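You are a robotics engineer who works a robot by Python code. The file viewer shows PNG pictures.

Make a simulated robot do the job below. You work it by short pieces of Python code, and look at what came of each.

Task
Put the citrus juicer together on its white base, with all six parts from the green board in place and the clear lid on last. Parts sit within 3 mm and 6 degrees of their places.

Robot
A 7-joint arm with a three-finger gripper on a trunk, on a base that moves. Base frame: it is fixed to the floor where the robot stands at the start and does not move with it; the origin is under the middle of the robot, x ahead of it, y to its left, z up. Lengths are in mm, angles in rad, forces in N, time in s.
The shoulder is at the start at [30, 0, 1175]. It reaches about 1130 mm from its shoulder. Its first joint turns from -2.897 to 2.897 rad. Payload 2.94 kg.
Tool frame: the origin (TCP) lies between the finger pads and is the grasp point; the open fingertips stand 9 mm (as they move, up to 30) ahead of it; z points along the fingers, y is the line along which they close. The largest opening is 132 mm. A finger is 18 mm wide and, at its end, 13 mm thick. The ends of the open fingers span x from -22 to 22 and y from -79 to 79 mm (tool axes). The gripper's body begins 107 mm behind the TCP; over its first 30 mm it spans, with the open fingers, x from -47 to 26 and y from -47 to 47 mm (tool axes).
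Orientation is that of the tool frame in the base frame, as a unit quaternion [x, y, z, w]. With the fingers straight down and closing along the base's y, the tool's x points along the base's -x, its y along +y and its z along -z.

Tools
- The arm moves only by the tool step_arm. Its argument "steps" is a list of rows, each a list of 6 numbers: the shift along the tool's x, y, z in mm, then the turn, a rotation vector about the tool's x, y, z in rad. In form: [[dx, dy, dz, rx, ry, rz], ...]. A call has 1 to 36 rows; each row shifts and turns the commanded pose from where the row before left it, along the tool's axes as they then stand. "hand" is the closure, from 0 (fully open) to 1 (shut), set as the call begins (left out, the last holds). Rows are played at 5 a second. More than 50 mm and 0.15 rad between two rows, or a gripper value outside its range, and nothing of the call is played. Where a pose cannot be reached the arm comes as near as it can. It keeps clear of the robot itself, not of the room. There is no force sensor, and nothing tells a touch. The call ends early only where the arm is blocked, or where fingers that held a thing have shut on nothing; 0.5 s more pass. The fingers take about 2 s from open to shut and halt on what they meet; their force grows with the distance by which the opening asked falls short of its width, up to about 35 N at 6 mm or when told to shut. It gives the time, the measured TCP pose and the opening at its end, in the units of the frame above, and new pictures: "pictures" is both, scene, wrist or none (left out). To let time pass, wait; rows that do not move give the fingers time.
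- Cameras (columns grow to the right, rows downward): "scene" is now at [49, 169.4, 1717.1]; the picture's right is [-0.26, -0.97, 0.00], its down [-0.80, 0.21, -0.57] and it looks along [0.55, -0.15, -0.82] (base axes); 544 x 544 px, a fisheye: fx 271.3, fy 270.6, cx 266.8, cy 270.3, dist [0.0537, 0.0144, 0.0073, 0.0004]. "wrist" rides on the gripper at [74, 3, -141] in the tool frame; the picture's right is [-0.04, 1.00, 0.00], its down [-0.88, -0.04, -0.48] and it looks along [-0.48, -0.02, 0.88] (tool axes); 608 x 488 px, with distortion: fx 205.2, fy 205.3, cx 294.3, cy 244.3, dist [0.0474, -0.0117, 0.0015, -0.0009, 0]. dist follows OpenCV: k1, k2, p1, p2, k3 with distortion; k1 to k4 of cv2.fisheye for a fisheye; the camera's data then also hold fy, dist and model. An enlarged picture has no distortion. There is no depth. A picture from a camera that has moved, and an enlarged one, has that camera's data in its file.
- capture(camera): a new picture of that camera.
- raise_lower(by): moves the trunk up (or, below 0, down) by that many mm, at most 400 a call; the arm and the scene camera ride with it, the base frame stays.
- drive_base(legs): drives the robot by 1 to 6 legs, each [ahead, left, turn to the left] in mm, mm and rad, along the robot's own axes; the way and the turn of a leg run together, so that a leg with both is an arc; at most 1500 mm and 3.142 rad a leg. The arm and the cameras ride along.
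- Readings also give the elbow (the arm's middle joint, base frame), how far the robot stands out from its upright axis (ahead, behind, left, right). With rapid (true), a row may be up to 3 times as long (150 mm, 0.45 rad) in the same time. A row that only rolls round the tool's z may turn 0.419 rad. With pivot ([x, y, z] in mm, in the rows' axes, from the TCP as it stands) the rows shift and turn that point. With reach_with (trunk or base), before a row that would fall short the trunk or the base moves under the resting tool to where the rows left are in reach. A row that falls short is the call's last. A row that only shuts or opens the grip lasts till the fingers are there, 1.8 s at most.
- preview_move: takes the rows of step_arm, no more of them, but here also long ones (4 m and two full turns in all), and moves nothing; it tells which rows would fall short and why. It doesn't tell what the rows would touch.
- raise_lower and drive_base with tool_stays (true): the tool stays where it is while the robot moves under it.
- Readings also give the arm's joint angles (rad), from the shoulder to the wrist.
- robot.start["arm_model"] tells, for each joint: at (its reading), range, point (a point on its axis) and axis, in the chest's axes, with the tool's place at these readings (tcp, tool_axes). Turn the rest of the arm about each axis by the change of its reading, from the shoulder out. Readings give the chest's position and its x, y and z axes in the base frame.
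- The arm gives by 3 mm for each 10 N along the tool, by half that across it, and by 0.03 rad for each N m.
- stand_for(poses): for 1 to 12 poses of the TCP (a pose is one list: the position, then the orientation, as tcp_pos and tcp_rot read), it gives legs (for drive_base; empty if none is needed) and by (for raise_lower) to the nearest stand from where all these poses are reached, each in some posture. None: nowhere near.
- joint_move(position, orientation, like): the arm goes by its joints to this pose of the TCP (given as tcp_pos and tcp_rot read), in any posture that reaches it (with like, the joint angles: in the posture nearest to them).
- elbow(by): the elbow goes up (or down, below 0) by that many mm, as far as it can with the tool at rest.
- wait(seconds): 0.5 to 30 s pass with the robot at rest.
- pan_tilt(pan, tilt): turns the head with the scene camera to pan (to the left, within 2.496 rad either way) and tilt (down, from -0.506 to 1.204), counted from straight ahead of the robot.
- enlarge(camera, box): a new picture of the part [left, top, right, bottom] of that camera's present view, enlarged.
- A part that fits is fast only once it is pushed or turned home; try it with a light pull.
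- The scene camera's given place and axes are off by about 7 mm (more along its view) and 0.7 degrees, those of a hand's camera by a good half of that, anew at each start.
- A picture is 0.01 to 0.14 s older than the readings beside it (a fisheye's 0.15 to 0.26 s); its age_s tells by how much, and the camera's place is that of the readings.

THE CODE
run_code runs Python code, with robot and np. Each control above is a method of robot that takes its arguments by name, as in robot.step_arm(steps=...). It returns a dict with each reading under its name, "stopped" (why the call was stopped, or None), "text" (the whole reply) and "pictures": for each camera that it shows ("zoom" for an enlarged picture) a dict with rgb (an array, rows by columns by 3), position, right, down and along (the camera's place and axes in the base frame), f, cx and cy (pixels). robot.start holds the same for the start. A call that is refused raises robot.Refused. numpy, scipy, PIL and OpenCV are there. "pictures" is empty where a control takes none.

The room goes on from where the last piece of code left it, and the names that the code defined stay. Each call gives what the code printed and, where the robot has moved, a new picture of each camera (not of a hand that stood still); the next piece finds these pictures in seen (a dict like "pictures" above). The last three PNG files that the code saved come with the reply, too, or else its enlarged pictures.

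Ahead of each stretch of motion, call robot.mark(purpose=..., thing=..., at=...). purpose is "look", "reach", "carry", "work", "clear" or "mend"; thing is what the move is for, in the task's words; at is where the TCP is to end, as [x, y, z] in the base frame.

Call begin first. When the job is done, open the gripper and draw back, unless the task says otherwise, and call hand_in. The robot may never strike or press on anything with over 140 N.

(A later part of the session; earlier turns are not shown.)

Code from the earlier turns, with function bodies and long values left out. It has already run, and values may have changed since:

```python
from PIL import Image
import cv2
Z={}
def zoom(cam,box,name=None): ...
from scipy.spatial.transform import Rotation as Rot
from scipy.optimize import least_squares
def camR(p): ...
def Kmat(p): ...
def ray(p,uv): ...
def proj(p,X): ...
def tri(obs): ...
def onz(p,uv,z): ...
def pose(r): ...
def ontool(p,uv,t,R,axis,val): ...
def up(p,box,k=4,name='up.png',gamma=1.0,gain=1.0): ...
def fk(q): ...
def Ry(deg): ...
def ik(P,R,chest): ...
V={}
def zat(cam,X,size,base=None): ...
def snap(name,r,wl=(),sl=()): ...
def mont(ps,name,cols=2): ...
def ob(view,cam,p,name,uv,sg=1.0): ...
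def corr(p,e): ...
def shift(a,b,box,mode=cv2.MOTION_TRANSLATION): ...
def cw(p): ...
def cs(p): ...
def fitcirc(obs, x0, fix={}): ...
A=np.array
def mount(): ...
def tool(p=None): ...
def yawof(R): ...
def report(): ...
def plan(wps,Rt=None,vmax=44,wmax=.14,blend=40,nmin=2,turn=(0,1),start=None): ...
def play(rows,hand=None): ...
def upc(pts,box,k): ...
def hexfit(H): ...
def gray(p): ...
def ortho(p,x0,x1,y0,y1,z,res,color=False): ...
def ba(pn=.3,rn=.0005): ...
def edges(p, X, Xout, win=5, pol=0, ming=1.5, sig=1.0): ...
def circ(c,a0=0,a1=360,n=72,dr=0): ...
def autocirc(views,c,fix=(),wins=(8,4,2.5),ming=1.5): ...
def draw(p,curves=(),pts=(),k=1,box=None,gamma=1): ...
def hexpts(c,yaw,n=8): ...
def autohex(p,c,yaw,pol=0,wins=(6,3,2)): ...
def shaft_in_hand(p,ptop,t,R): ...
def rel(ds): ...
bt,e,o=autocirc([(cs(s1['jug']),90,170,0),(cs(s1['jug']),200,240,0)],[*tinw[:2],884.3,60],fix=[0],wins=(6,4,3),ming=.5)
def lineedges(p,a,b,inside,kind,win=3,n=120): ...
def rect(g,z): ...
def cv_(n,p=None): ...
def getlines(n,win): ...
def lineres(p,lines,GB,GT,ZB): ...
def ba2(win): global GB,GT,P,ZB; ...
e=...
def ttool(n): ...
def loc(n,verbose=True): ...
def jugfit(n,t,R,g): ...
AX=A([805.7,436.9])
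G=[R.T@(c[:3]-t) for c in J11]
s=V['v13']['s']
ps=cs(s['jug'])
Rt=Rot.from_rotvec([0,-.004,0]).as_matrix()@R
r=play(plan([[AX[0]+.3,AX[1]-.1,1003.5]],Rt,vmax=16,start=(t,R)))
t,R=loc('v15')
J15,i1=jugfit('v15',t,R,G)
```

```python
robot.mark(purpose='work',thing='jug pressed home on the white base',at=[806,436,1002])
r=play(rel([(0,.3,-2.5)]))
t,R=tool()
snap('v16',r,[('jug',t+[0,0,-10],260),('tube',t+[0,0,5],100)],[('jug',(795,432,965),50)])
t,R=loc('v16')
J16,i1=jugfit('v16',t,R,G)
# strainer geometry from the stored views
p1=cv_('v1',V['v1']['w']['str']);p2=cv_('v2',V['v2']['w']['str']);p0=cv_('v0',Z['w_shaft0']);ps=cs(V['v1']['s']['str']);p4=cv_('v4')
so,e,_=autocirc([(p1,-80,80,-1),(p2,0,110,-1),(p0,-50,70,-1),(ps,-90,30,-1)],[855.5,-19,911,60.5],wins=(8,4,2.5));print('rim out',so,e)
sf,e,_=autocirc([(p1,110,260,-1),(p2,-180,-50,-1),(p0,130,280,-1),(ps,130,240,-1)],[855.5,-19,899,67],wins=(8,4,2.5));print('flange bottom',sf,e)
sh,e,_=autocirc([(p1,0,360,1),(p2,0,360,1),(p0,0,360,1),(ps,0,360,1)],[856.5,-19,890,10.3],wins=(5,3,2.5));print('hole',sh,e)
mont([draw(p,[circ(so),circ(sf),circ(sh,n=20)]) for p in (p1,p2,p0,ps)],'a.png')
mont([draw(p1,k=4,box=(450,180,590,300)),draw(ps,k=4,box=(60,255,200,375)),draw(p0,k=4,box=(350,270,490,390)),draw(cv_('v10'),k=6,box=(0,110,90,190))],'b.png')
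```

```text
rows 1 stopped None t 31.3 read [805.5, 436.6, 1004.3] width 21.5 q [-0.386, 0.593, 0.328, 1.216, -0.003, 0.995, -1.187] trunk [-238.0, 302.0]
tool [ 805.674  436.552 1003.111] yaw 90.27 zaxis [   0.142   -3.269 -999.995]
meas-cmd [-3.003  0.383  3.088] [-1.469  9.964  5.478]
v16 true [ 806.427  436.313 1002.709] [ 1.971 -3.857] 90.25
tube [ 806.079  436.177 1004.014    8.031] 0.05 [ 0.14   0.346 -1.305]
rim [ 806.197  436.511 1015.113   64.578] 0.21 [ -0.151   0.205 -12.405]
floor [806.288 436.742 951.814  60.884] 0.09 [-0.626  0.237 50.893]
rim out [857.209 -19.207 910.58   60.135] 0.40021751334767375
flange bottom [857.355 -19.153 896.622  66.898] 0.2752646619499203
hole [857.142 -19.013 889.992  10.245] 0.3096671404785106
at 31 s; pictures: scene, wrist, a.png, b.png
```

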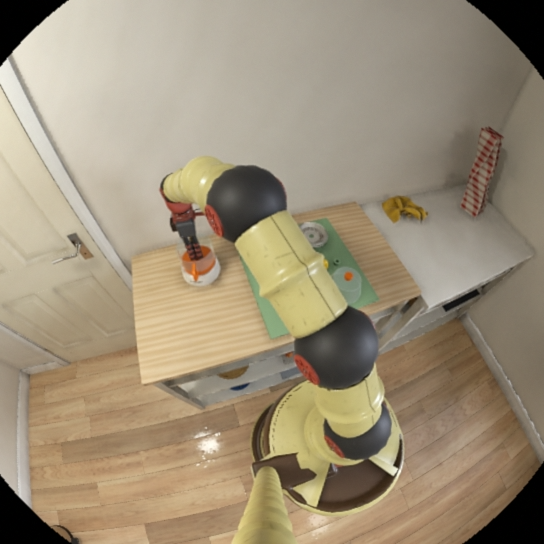

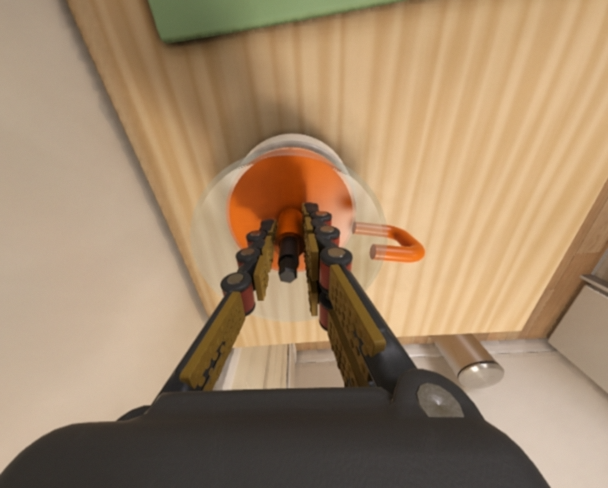

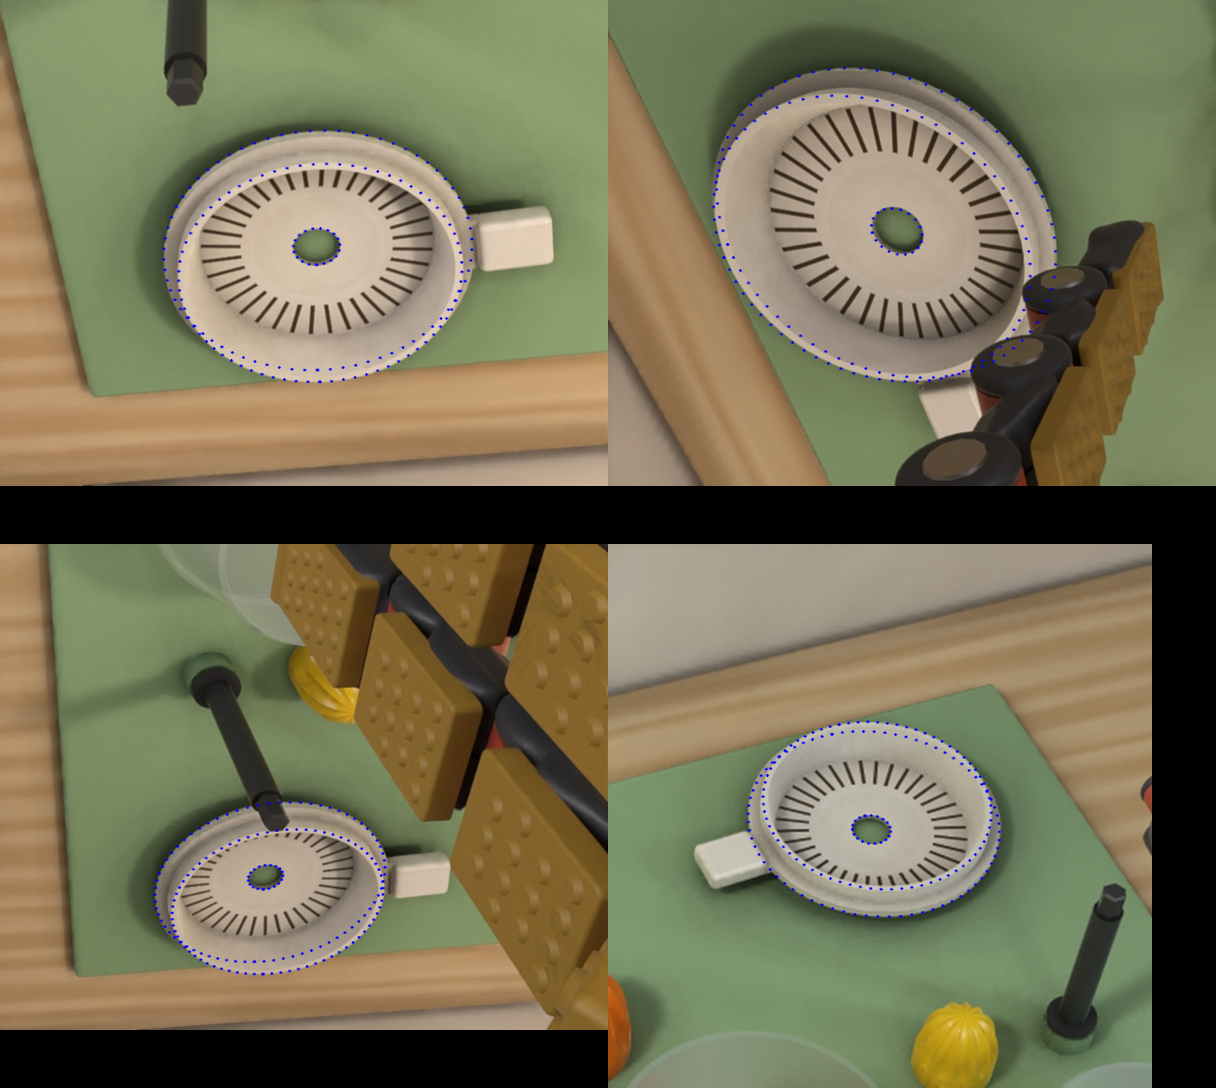

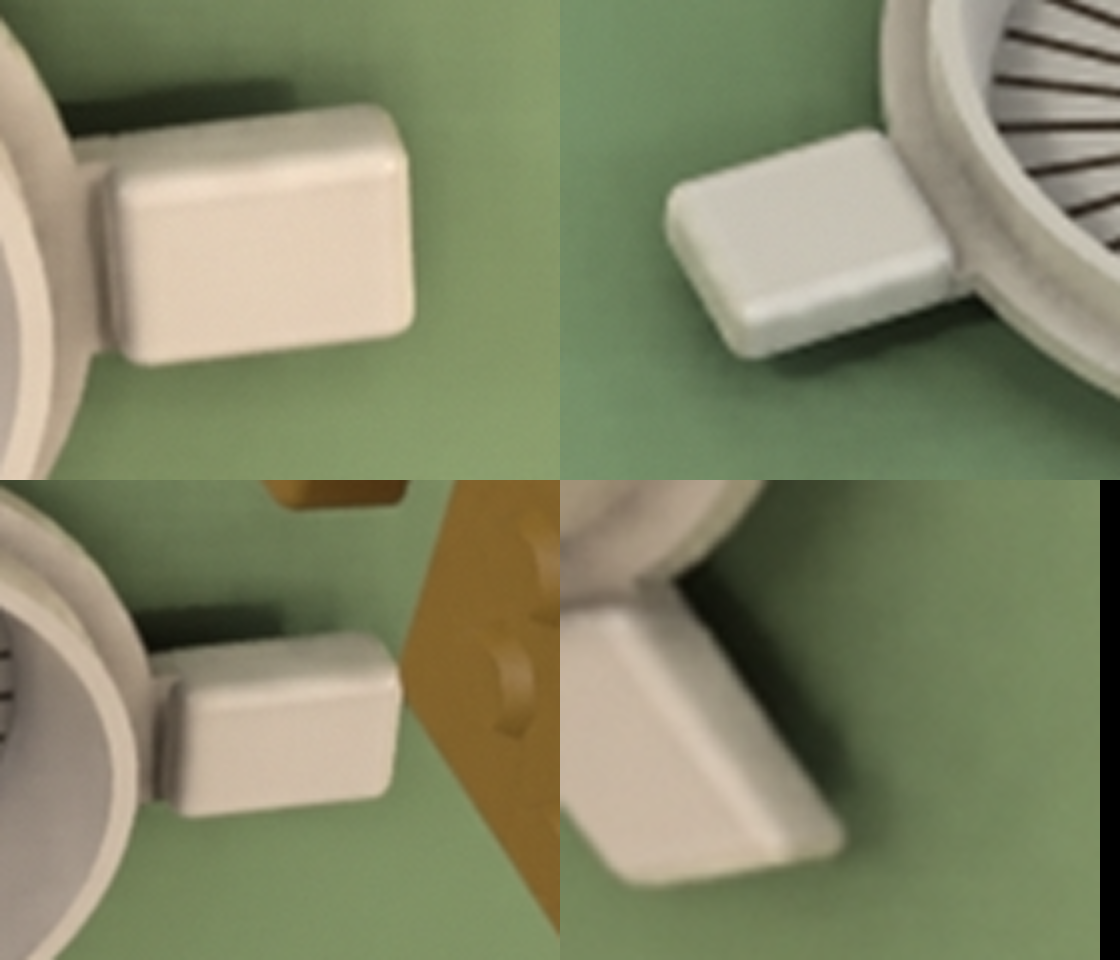

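```python
robot.mark(purpose='clear',thing='jug',at=[806,436,1090])
t,R=tool()
r=play(np.r_[np.zeros((3,6)),plan([t+[0,0,88]],vmax=35)],0.68)
t,R=tool()
snap('v17',r,[('jug',(*AX,1000),230),('top',(*AX,1025),100)],[('jug',(795,432,975),50)]);loc('v17')
robot.mark(purpose='reach',thing='white strainer on the green board',at=[857,-19,915])
g=A([857.2,-19.1,965])
r=play(plan([g+[-3,30,110],g],Ry(90),blend=110),0.0)
snap('v18',r,[('str',(857,-19,905),230),('hole',(857,-19,890),110)],[('jug',(795,432,975),50),('str',(848,-22,920),50)]);t,R=loc('v18')
mont([V['v17']['w']['jug'],V['v17']['w']['top'],V['v18']['w']['str'],V['v18']['s']['jug']],'a.png')
```

```text
rows 7 stopped None t 34.0 read [804.8, 435.2, 1087.9] width 42.0 q [-0.386, 0.531, 0.269, 1.197, -0.007, 1.131, -1.183] trunk [-238.0, 302.0]
tool [ 804.909  437.088 1087.996] yaw 90.28 zaxis [   6.869   -5.145 -999.963]
meas-cmd [-2.89   1.045 -0.023] [-3.365  3.243  5.682]
v17 true [ 805.294  436.621 1087.651] [ 7.54  -6.044] 90.27
rows 14 stopped None t 37.7 read [856.9, -20.7, 965.3] width 132.0 q [0.269, 0.689, 0.333, 1.127, 0.009, 0.983, -1.841] trunk [-238.0, 302.0]
tool [855.743 -21.177 965.085] yaw 89.99 zaxis [   2.38     3.    -999.993]
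meas-cmd [-2.156 -1.157  1.431] [-0.371  0.854  5.585]
v18 true [856.108 -22.091 963.957] [2.971 3.177] 89.93
at 38 s; pictures: scene, wrist, a.png
```

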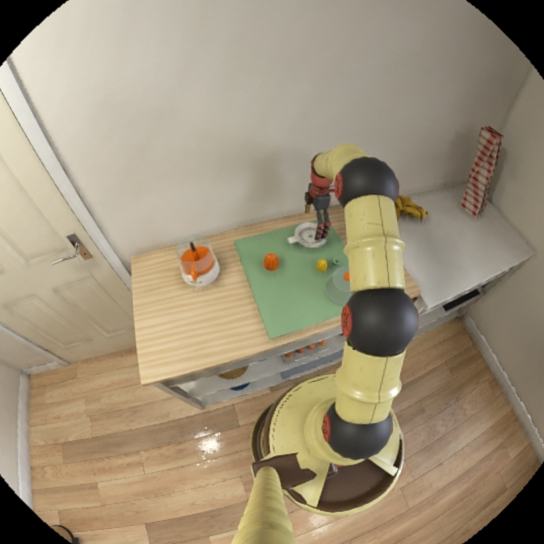

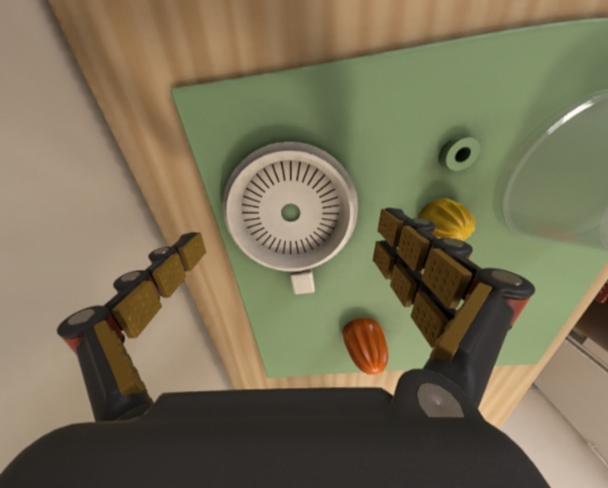

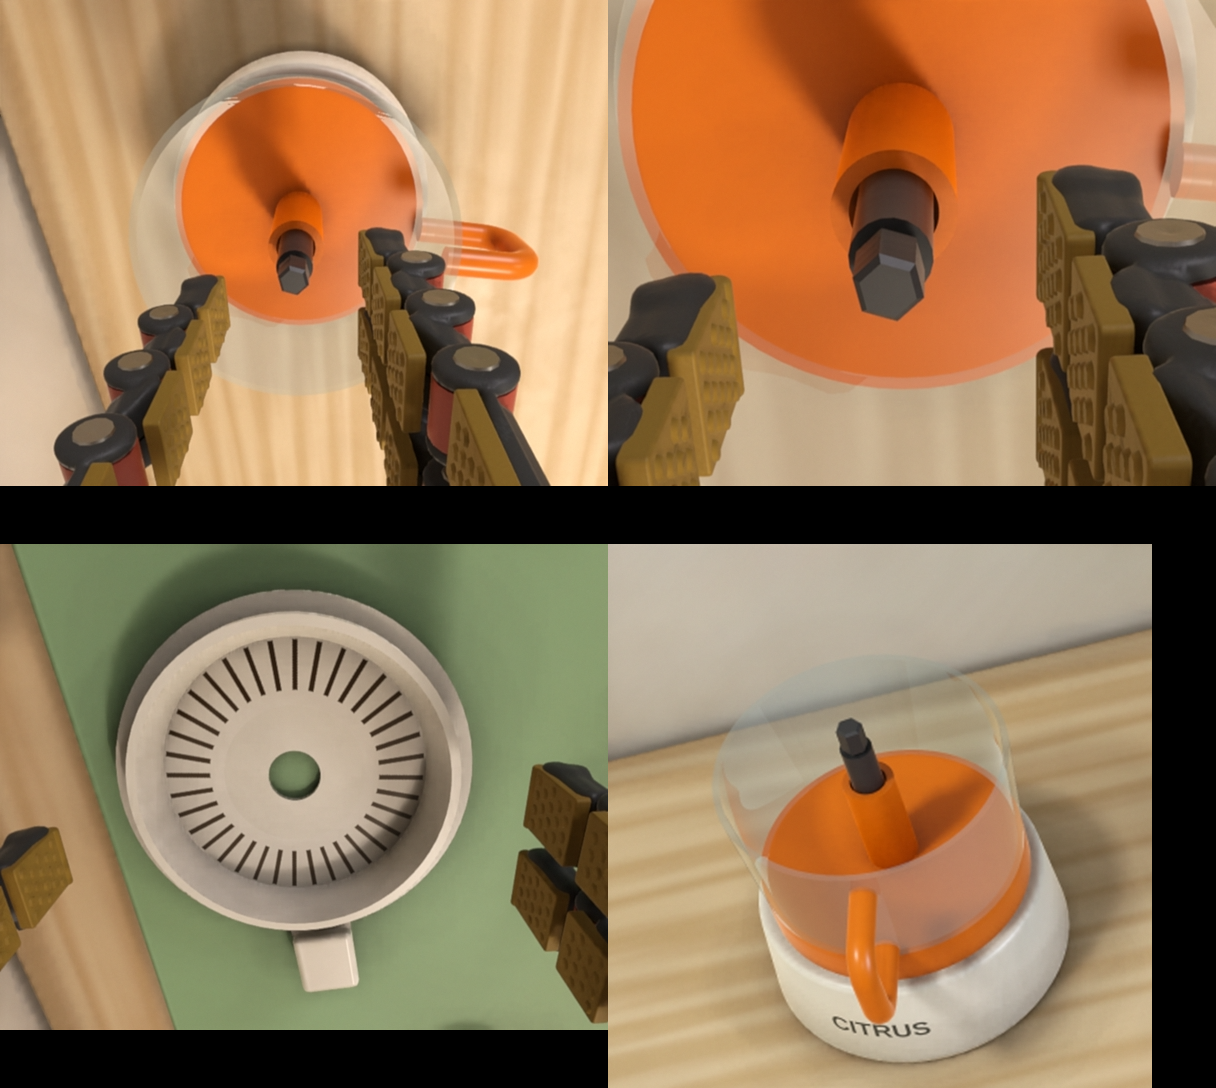

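```python
w=V['v18']['w'];p=cv_('v18',w['str'])
so,e,o=autocirc([(p,20,80,-1),(p,115,160,-1),(p,-150,-30,-1),(p1,-60,60,-1),(p2,0,80,-1),(p0,-50,70,-1)],so,wins=(6,3,2));print('rim out',so,e)
so1,e,o=autocirc([(p,20,80,-1),(p,115,160,-1),(p,-150,-30,-1)],so,fix=[2],wins=(4,3,2));print('rim out',so1,e)
sh1,e,_=autocirc([(cv_('v18',w['hole']),-180,0,1)],sh,fix=[2],wins=(6,3,2.5));print('hole',sh1,e)
w17=V['v17']['w'];u=A([(879,265),(909,269),(917,297),(895,316),(865,310),(858,285)])-[608,0];print(hexfit(onz(cv_('v17',w17['top']),u,1041.5)))
fl=[circ([*so[:2],z,66.9],n=100) for z in (896.6,899.6)]
mont([draw(p,[circ(so1,n=150)]+fl,k=2,box=(100,30,490,250)),draw(p0,[circ(so,n=150)]+fl,k=4,box=(145,245,340,355)),draw(p2,[circ(so,n=150)]+fl,k=3,box=(200,60,460,206)),draw(ps,[circ(so,n=150)]+fl,k=4,box=(160,290,355,400))],'a.png')
```

```text
rim out [856.525 -20.226 910.878  60.354] 0.4246847793306205
rim out [856.569 -20.47  910.878  60.384] 0.26591632469750254
hole [856.912 -19.973 889.992  10.305] 0.02698712743717211
(array([ 806.117,  437.072, 1041.5  ]), array([4.288, 4.837, 4.673, 4.37 , 4.723, 4.516]), np.float64(43.89588696687136))
at 38 s; pictures: a.png
```

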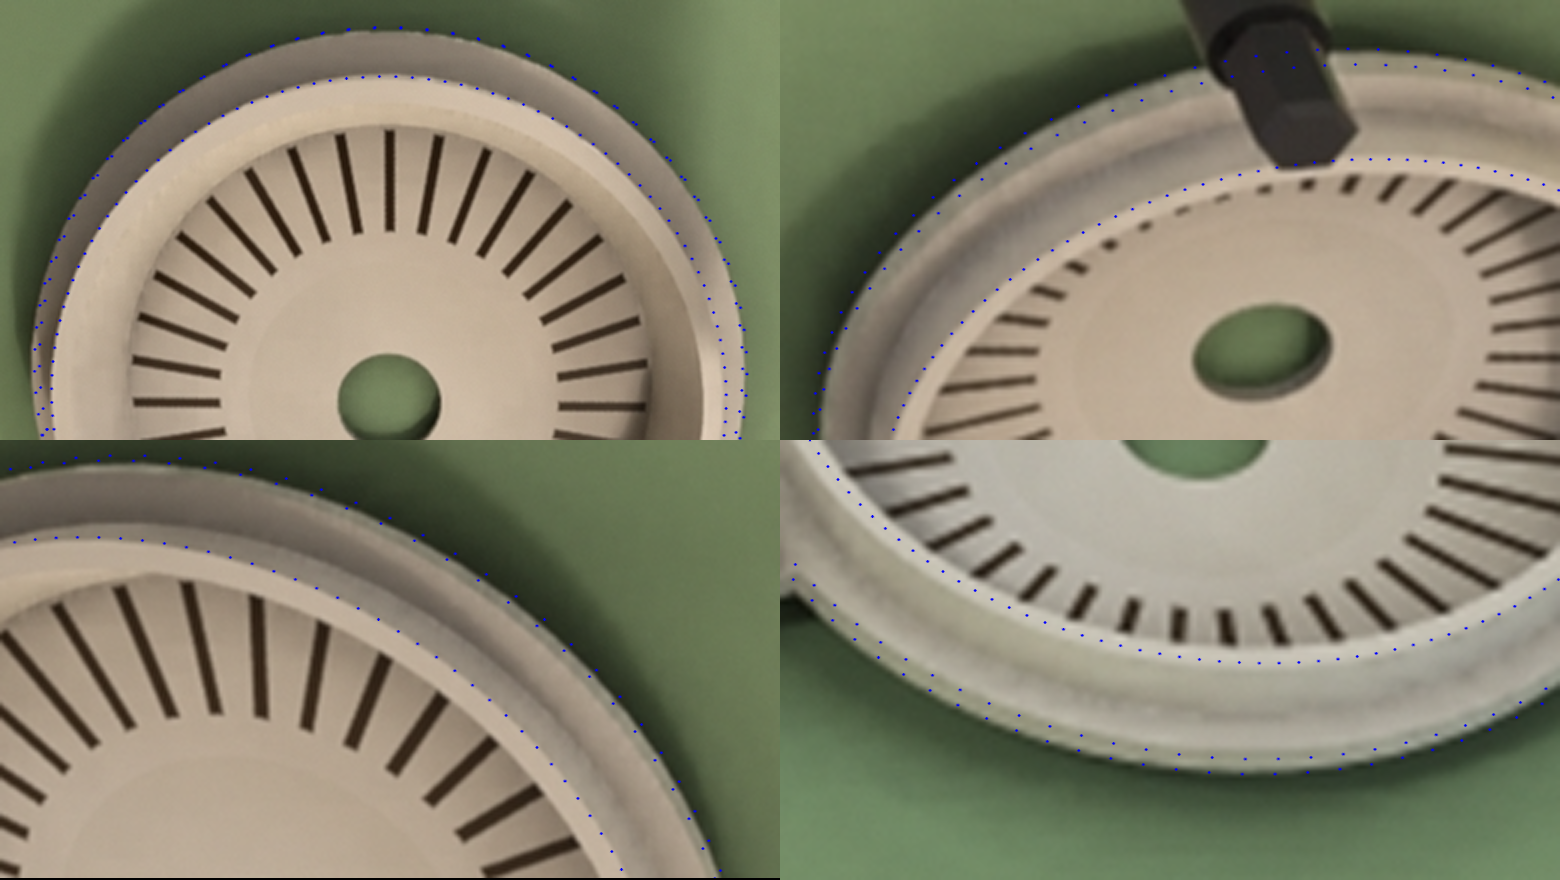

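```python
def tcirc(x,h,r_,a0=0,a1=360,n=60):
    # x: centre xyz and two tilts; h: height along the axis
    a=np.radians(np.linspace(a0,a1,n));return np.c_[r_*np.cos(a),r_*np.sin(a),np.full(n,h)]@Rot.from_rotvec([x[3],x[4],0]).as_matrix().T+x[:3]
def tres(p,U,x,h,r_):
    Rm=Rot.from_rotvec([x[3],x[4],0]).as_matrix();d=ray(p,U)@Rm;o=Rm.T@(p['position']-x[:3])
    Q=o+d*((h-o[2])/d[:,2])[:,None];return np.hypot(Q[:,0],Q[:,1])-r_
arcs=[(p,25,80),(p,115,150),(p,-150,-30)]
Us=[(q,edges(q,circ(so1,a,b),circ(so1,a,b,dr=.5),3,-1)) for q,a,b in arcs]
s_=least_squares(lambda x:np.concatenate([tres(q,U,np.r_[x[:2],910.9,x[2:4]],0,x[4]) for q,U in Us]),[*so1[:2],0,0,60.3],loss='soft_l1',f_scale=.1,x_scale=[1,1,.01,.01,1]);print(s_.x,np.sqrt(np.mean(s_.fun**2)))
for q,U in Us: print(tres(q,U,np.r_[so1[:3],0,0],0,so1[3])[::6])
arcs=[(p1,-60,60),(p2,0,80),(p0,-50,70),(p1,130,240),(p2,-150,-60),(ps,-80,30)]
Us+=[(q,edges(q,circ(so,a,b),circ(so,a,b,dr=.5),4,-1)) for q,a,b in arcs]
s_=least_squares(lambda x:np.concatenate([tres(q,U,x,0,x[5]) for q,U in Us]),[*so1[:3],0,0,60.3],loss='soft_l1',f_scale=.1,x_scale=[1,1,1,.01,.01,1]);print(s_.x,np.sqrt(np.mean(s_.fun**2)))
XS=s_.x
mont([draw(q,[tcirc(XS,0,XS[5],n=150),tcirc(XS,-11,61.5,n=150),tcirc(XS,-11,66.9,n=150),tcirc(XS,-14,66.9,n=150)],k=k,box=b) for q,k,b in ((p,2,(100,30,490,250)),(p0,4,(145,245,340,355)),(p2,3,(200,60,460,206)),(ps,4,(160,290,355,400)))],'a.png')
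```

```text
[856.428 -19.635  -0.043  -0.005  61.163] 0.3400935835125985
[ 1.12   0.838  0.541  0.46   0.187  0.143 -0.    -0.    -0.099 -0.15  -0.152 -0.203]
[-0.341 -0.29  -0.144 -0.142 -0.047  0.046  0.229  0.226  0.535  0.616  0.824  0.897]
[-0.628 -0.577 -0.443 -0.174  0.     0.226  0.169  0.085 -0.057 -0.175 -0.09  -0.031]
[856.685 -19.974 910.567   0.007  -0.005  60.221] 0.47238572874231977
at 38 s; pictures: a.png
```

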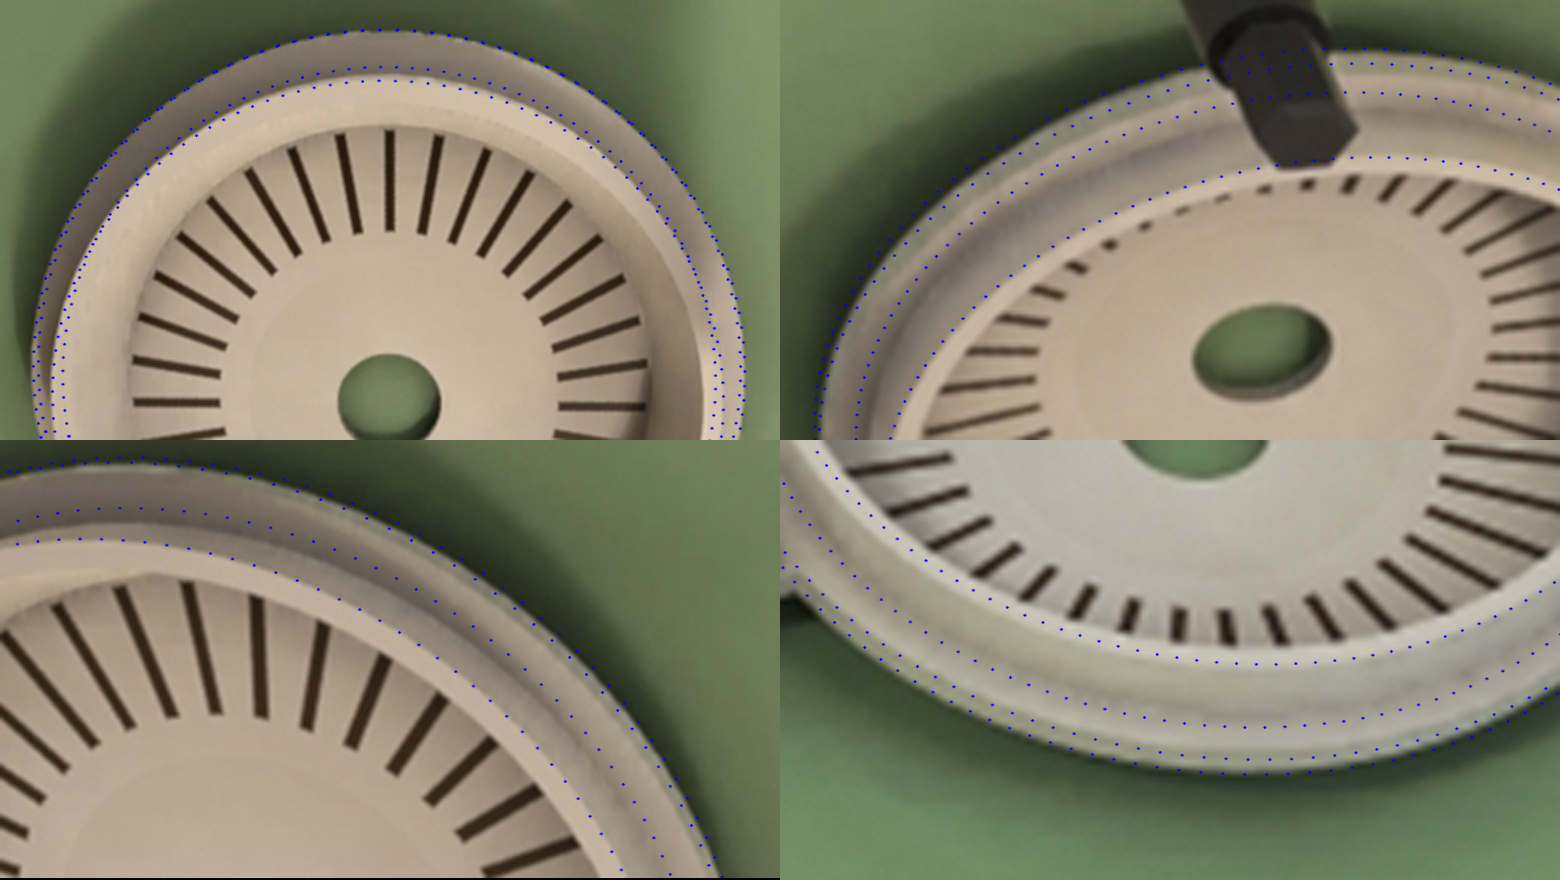

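```python
r=play(plan([[856.9,-19.6,914.7]],Rot.from_rotvec([-.001,.001,0]).as_matrix()@R,vmax=22,start=(t,R)))
snap('v19',r,[('str',(857,-19,905),270),('hole',(857,-19,890),130)],[('str',(848,-22,920),50)]);t,R=loc('v19')
w=V['v19']['w']
def strfit(n,t,R,g):
    w=V[n]['w'];p=cv_(n,w['str']);ph=cv_(n,w['hole']);y=yawof(R)-90
    ri,e1,o1=autocirc([(p,y+55,y+85,-1),(p,y+112,y+128,-1),(p,y-175,y-110,-1),(p,y-70,y-5,-1)],[*(t+R@g[0]),60.1],fix=[2],wins=(4,3,2),ming=.7)
    ho,e2,o2=autocirc([(ph,y-180,y,0)],[*(t+R@g[1]),10.3],fix=[2],wins=(7,3,2.5))
    for nm,c_,e in (('rim',ri,e1),('hole',ho,e2)): print(nm,c_,'%.2f'%e,R.T@(c_[:3]-t))
    return (ri,ho),[draw(p,[circ(ri)],[x[1] for x in o1]),draw(ph,[circ(ho,n=24)])]
G=[R.T@(A([856.9,-19.8,z])-t) for z in (910.6,890)]
S19,im=strfit('v19',t,R,G)
mont(im+[V['v19']['s']['str']],'a.png',3)
```

```text
rows 4 stopped None t 39.0 read [857.5, -17.4, 915.7] width 132.0 q [0.265, 0.738, 0.361, 1.119, 0.009, 0.913, -1.838] trunk [-238.0, 302.0]
tool [857.098 -18.128 916.163] yaw 89.99 zaxis [   2.       4.062 -999.99 ]
meas-cmd [-1.618 -0.605  1.765] [1.69  0.23  5.475]
v19 true [857.221 -18.866 914.815] [1.6   3.269] 89.95
rim [857.297 -21.054 910.6    59.761] 0.07 [ 2.202 -0.072  4.208]
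hole [857.295 -20.581 890.     10.247] 0.03 [ 1.796 -0.037 24.809]
at 39 s; pictures: scene, wrist, a.png
```

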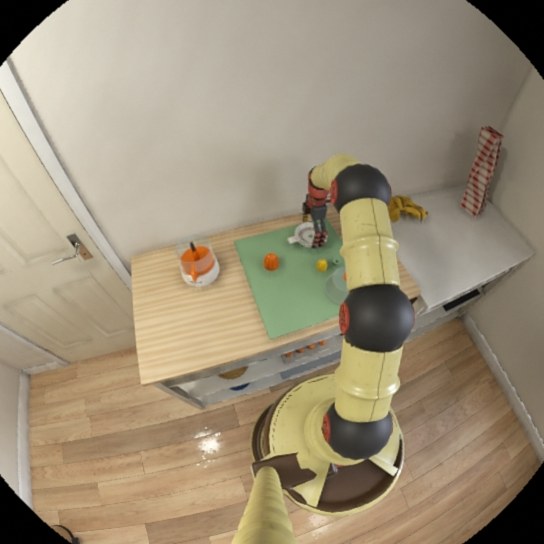

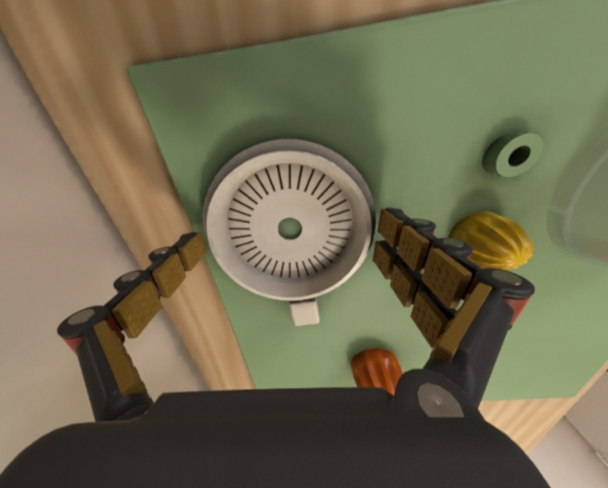

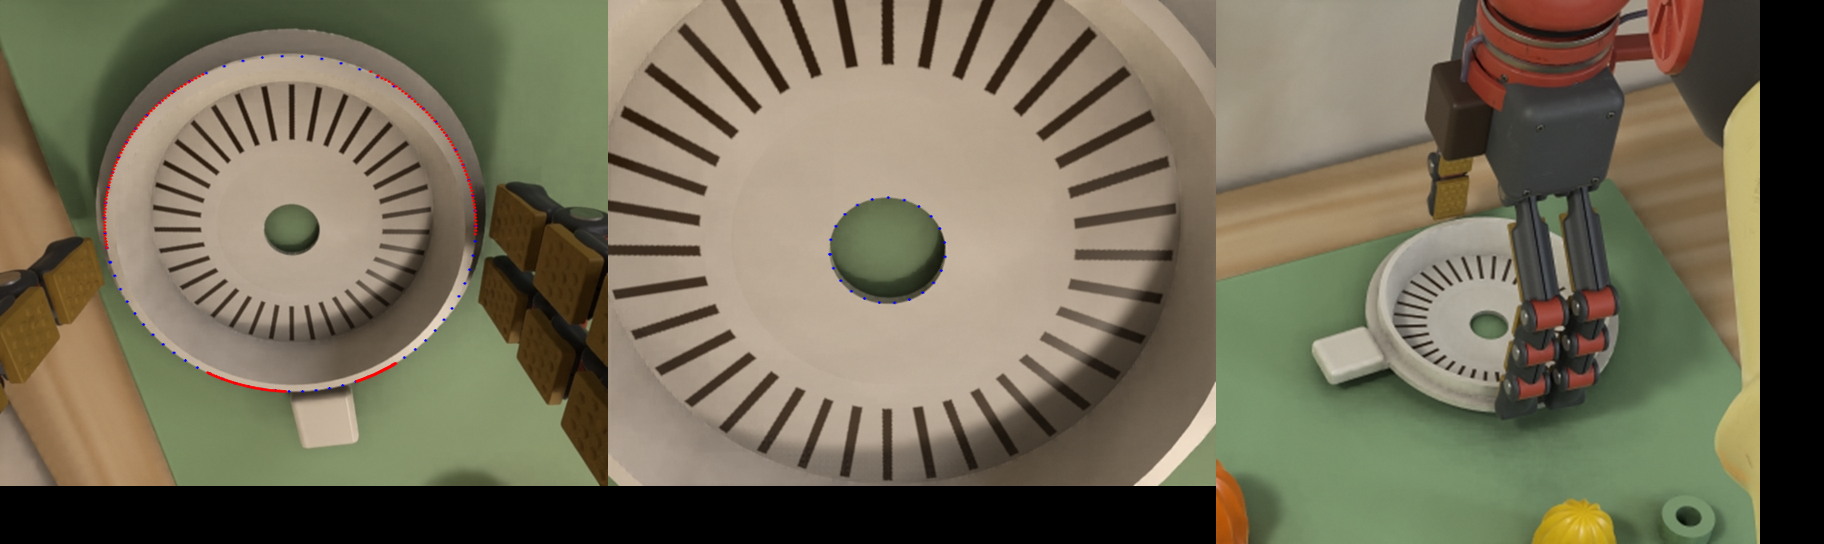

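```python
r=play([[1.3,0,1.5,0,0,0],[0]*6,[0]*6],0.25)
snap('v20',r,[('str',(857,-19,905),270),('hole',(857,-19,890),130),('L',(917,-19,905),100),('R',(797,-19,905),100)],[('str',(848,-22,920),50)]);t,R=loc('v20')
w=V['v20']['w']
G=[R.T@(A([857.2,-20.3,z])-t) for z in (910.6,890)]
S20,im=strfit('v20',t,R,G)
mont([im[0],V['v20']['s']['str'],w['L'],w['R']],'a.png')
```

```text
rows 3 stopped None t 39.9 read [856.3, -18.9, 917.0] width 120.1 q [0.265, 0.745, 0.358, 1.112, 0.005, 0.923, -1.836] trunk [-238.0, 302.0]
tool [856.4   -18.139 916.637] yaw 89.98 zaxis [  -2.336    2.57  -999.994]
meas-cmd [-2.312  0.681  3.742] [0.21  4.571 5.293]
v20 true [856.557 -19.03  915.831] [-2.143  2.606] 89.97
rim [856.671 -20.213 910.6    59.623] 0.09 [ 1.196 -0.126  5.228]
hole [856.648 -19.739 890.     10.222] 0.03 [ 0.775 -0.147 25.829]
at 40 s; pictures: scene, wrist, a.png
```

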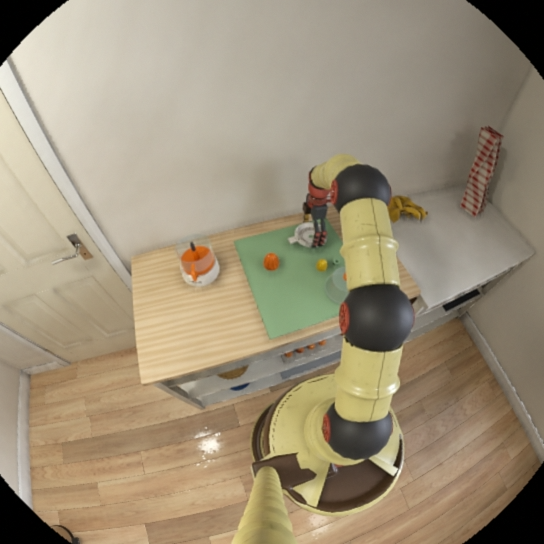

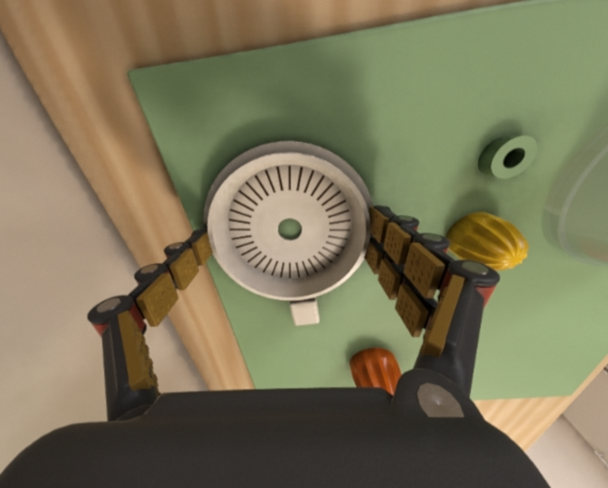

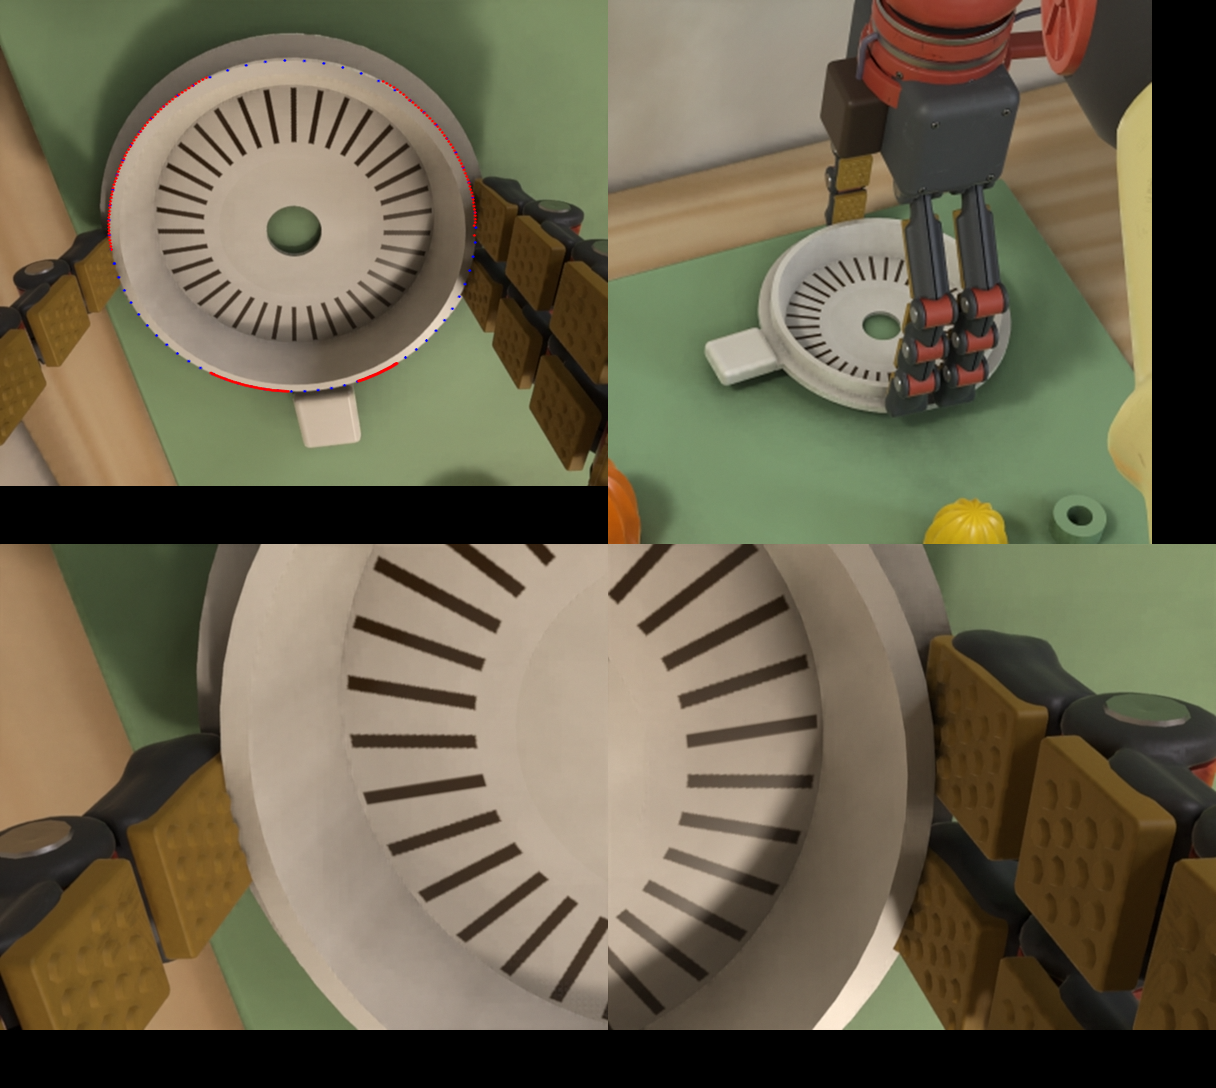

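```python
robot.mark(purpose='carry',thing='white strainer onto the jug',at=[806,437,1035])
G=[R.T@(c[:3]-t)+[-.5,0,1.1] for c in S20]
AX=A([806.0,436.8])
r=play(plan([t+[0,0,180],[AX[0],AX[1]+.5,1090]],Ry(90),blend=90,start=(t,R)))
t,R=tool()
snap('v21',r,[('str',t+[0,0,-10],270),('hole',t+[0,0,-28],130)],[('jug',(795,432,1020),60)]);t,R=loc('v21')
S21,im=strfit('v21',t,R,G)
mont(im+[V['v21']['s']['jug']],'a.png',3)
```

```text
rows 16 stopped None t 44.2 read [809.9, 438.1, 1088.2] width 120.1 q [-0.382, 0.541, 0.284, 1.161, 0.003, 1.15, -1.187] trunk [-238.0, 302.0]
tool [ 808.645  437.016 1086.806] yaw 89.99 zaxis [  -2.583    0.827 -999.996]
meas-cmd [-1.128 -0.797  0.072] [1.079 6.958 5.085]
v21 true [ 809.349  437.156 1087.36 ] [-1.445  1.647] 89.93
rim [ 809.547  436.406 1081.031   59.995] 0.08 [ 0.76  -0.208  6.328]
hole [ 809.511  436.913 1060.431   10.296] 0.05 [ 0.287 -0.201 26.929]
at 44 s; pictures: scene, wrist, a.png
```

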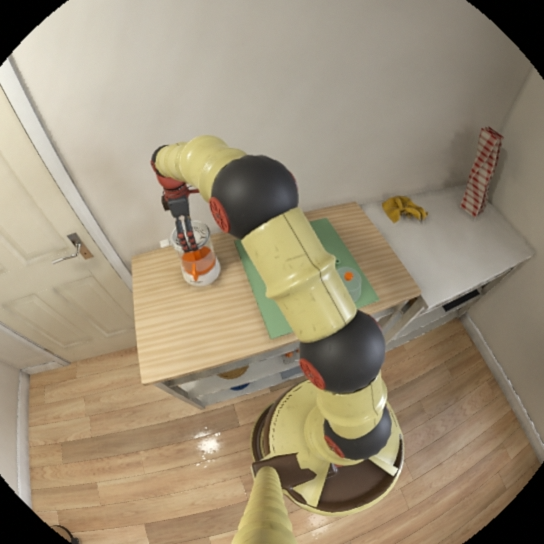

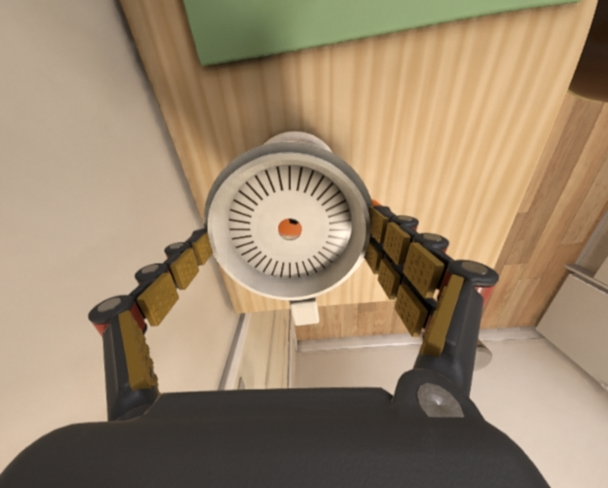

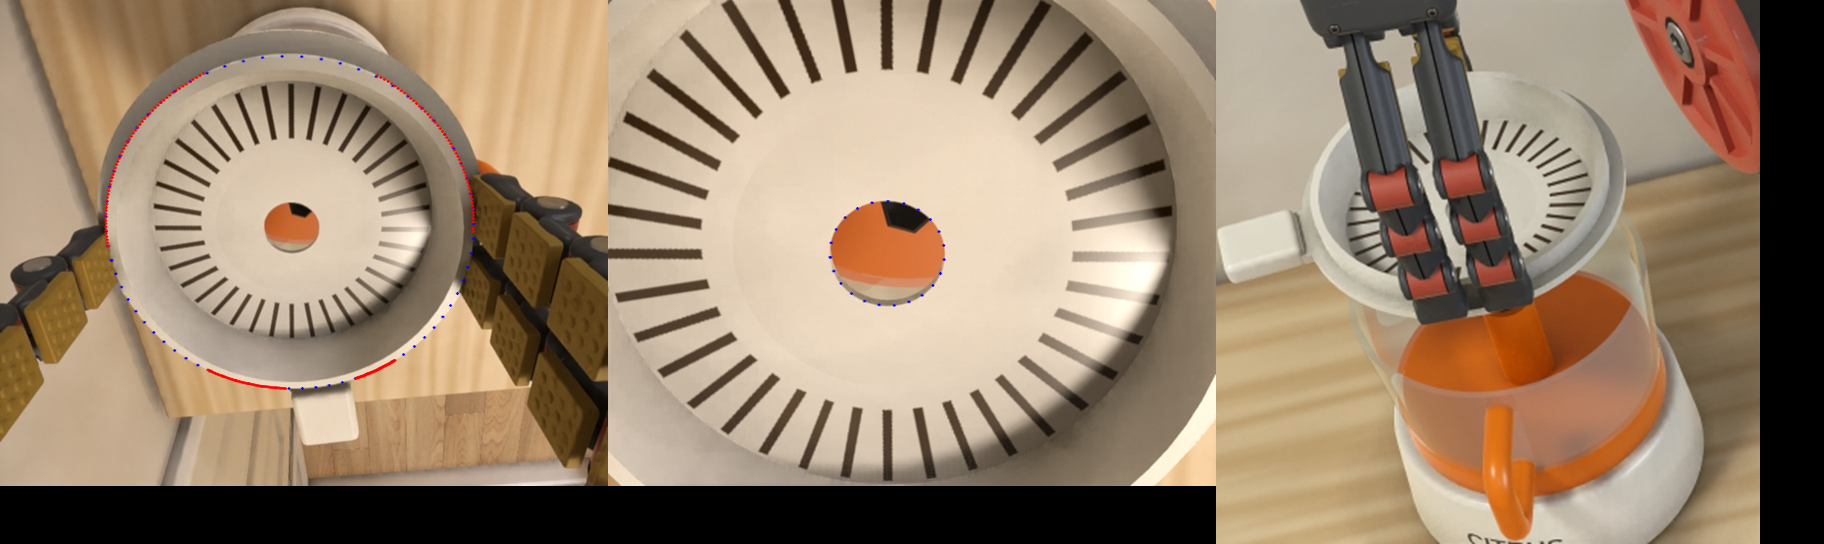

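```python
w=V['v21']['w'];Q=onz(cv_('v21',w['hole']),[(913.5-608,233),(887-608,226.5)],1040.5);print(Q, Q[0,:2]-5.77*A([np.cos(np.radians(104)),np.sin(np.radians(104))]))
r=play(rel([(-2.2,0,-4),(-1.1,0,-8),(0,0,-12),(0,0,-12),(0,0,-9),(0,0,-6),(0,0,-3.5)]))
t,R=tool()
snap('v22',r,[('str',t+[0,0,-10],270),('hole',t+[0,0,-20],130)],[('jug',(795,432,990),55)]);t,R=loc('v22')
mont([V['v22']['w']['str'],V['v22']['w']['hole'],V['v22']['s']['jug']],'a.png',3)
S22,im=strfit('v22',t,R,G)
```

```text
[[ 804.892  441.533 1040.5  ]
 [ 810.118  439.891 1040.5  ]] [806.288 435.934]
rows 7 stopped None t 45.8 read [806.2, 437.6, 1035.7] width 120.1 q [-0.387, 0.562, 0.33, 1.189, 0.003, 1.056, -1.183] trunk [-238.0, 302.0]
tool [ 805.233  438.671 1035.537] yaw 89.99 zaxis [  -1.982    1.217 -999.997]
meas-cmd [-1.619  0.901  3.324] [1.467 6.356 5.048]
v22 true [ 805.286  438.496 1035.551] [-1.685  1.42 ] 89.94
rim [ 805.477  437.787 1029.222   60.021] 0.08 [ 0.717 -0.202  6.328]
hole [ 805.476  438.297 1008.621   10.319] 0.02 [ 0.237 -0.235 26.929]
at 46 s; pictures: scene, wrist, a.png
```

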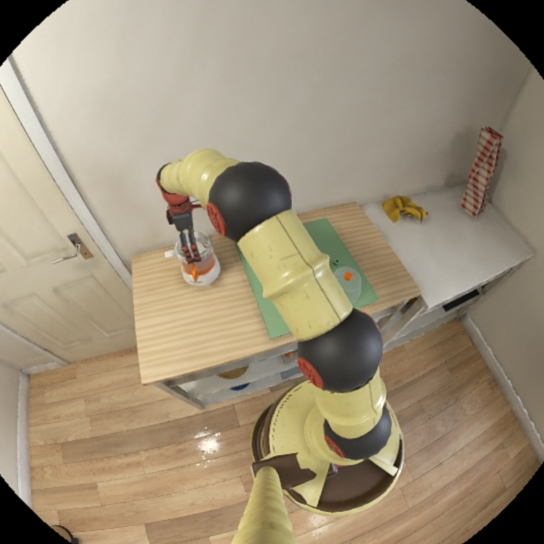

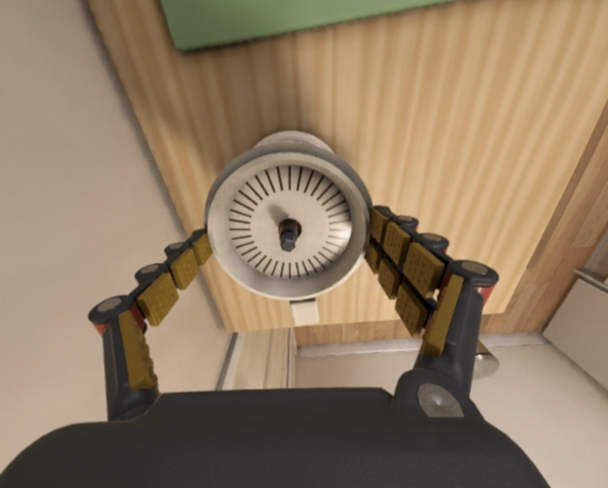

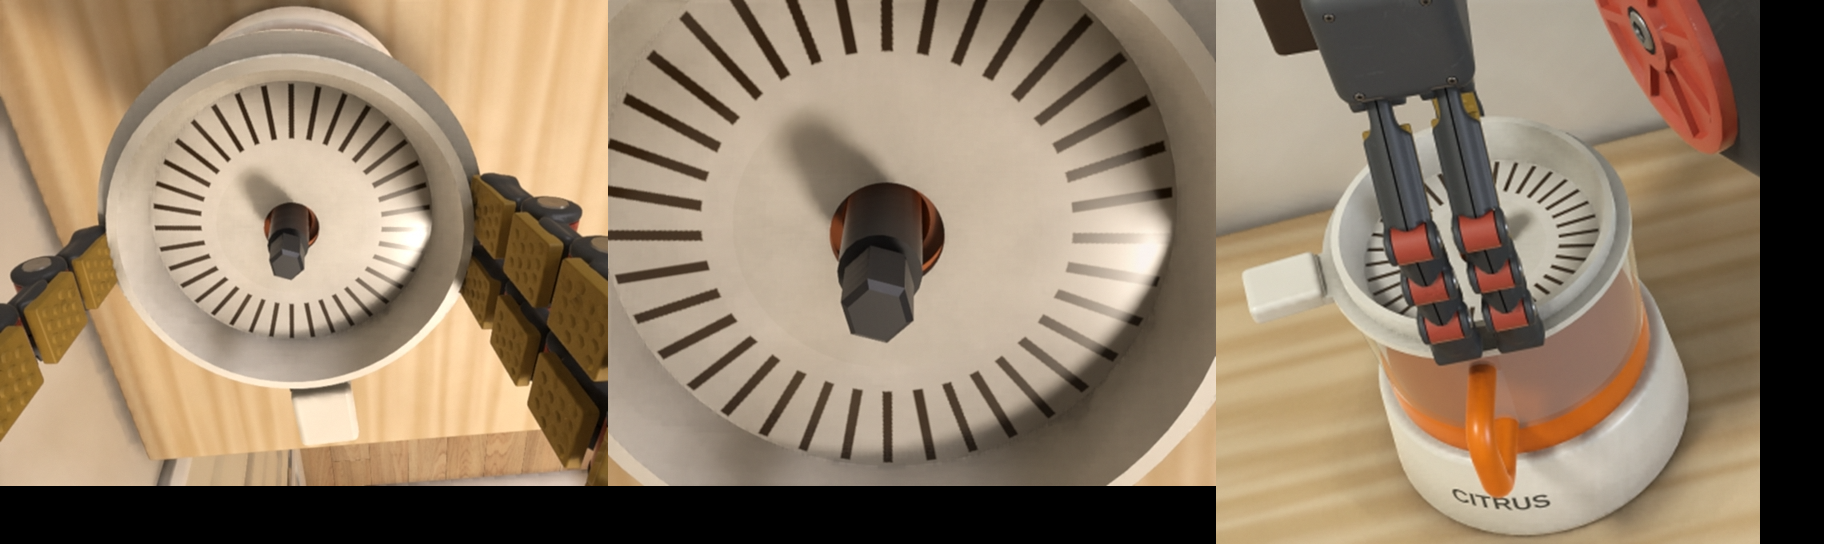

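```python
def sideview(p,c,half=35,z0=875,z1=950,res=.12):
    d=A(c[:2])-p['position'][:2];d/=np.linalg.norm(d);e=A([d[1],-d[0]])
    U,Zz=np.meshgrid(np.arange(-half,half,res),np.arange(z1,z0,-res))
    X=np.c_[c[0]+U.ravel()*e[0],c[1]+U.ravel()*e[1],Zz.ravel()];uv=proj(p,X).astype(np.float32)
    return cv2.remap(p['rgb'],uv[:,0].reshape(U.shape),uv[:,1].reshape(U.shape),cv2.INTER_CUBIC)
pS2=cv_('v2',V['v2']['w']['small']);pS3=cv_('v3',V['v3']['w']['top']);pS1=cv_('v1',V['v1']['w']['shaft']);pSs=cs(V['v1']['s']['small'])
pB2=cv_('v2',V['v2']['w']['big']);pBs=cs(V['v1']['s']['big']);pBs0=cs(V['v0']['s']['big'])
sb,e,_=autocirc([(pS2,-150,-30,0),(pS1,130,250,0),(pSs,90,200,0)],[701.6,-6.4,884.3,19.5],fix=[2],wins=(6,4,2.5));print('small bottom',sb,e)
bb,e,_=autocirc([(pB2,-150,-50,0),(pBs,110,220,0),(pBs0,120,180,0)],[762,172.5,884.3,29],fix=[2],wins=(8,4,2.5));print('big bottom',bb,e)
print('big tip',tri([(pB2,(277,806-486)),(pBs,(298,247))]))
mont([draw(pS2,[circ(sb)],k=3,box=(180,120,380,320)),draw(pSs,[circ(sb)],k=5,box=(218,240,338,360)),draw(pB2,[circ(bb)],k=2.4,box=(165,100,415,350)),draw(pBs,[circ(bb)],k=4,box=(222,230,372,380))],'a.png')
Image.fromarray(np.concatenate([ortho(pS2,676,728,-32,20,920,.08,True),ortho(pS1,676,728,-32,20,920,.08,True)],1)).save('b.png')
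```

```text
small bottom [702.718  -6.228 884.3    19.265] 0.21817100652600396
big bottom [762.062 173.096 884.3    28.082] 0.24510728442712743
big tip (array([761.565, 172.326, 946.371]), [1.6978186604012677, 1.6978186604012617])
at 46 s; pictures: a.png, b.png
```

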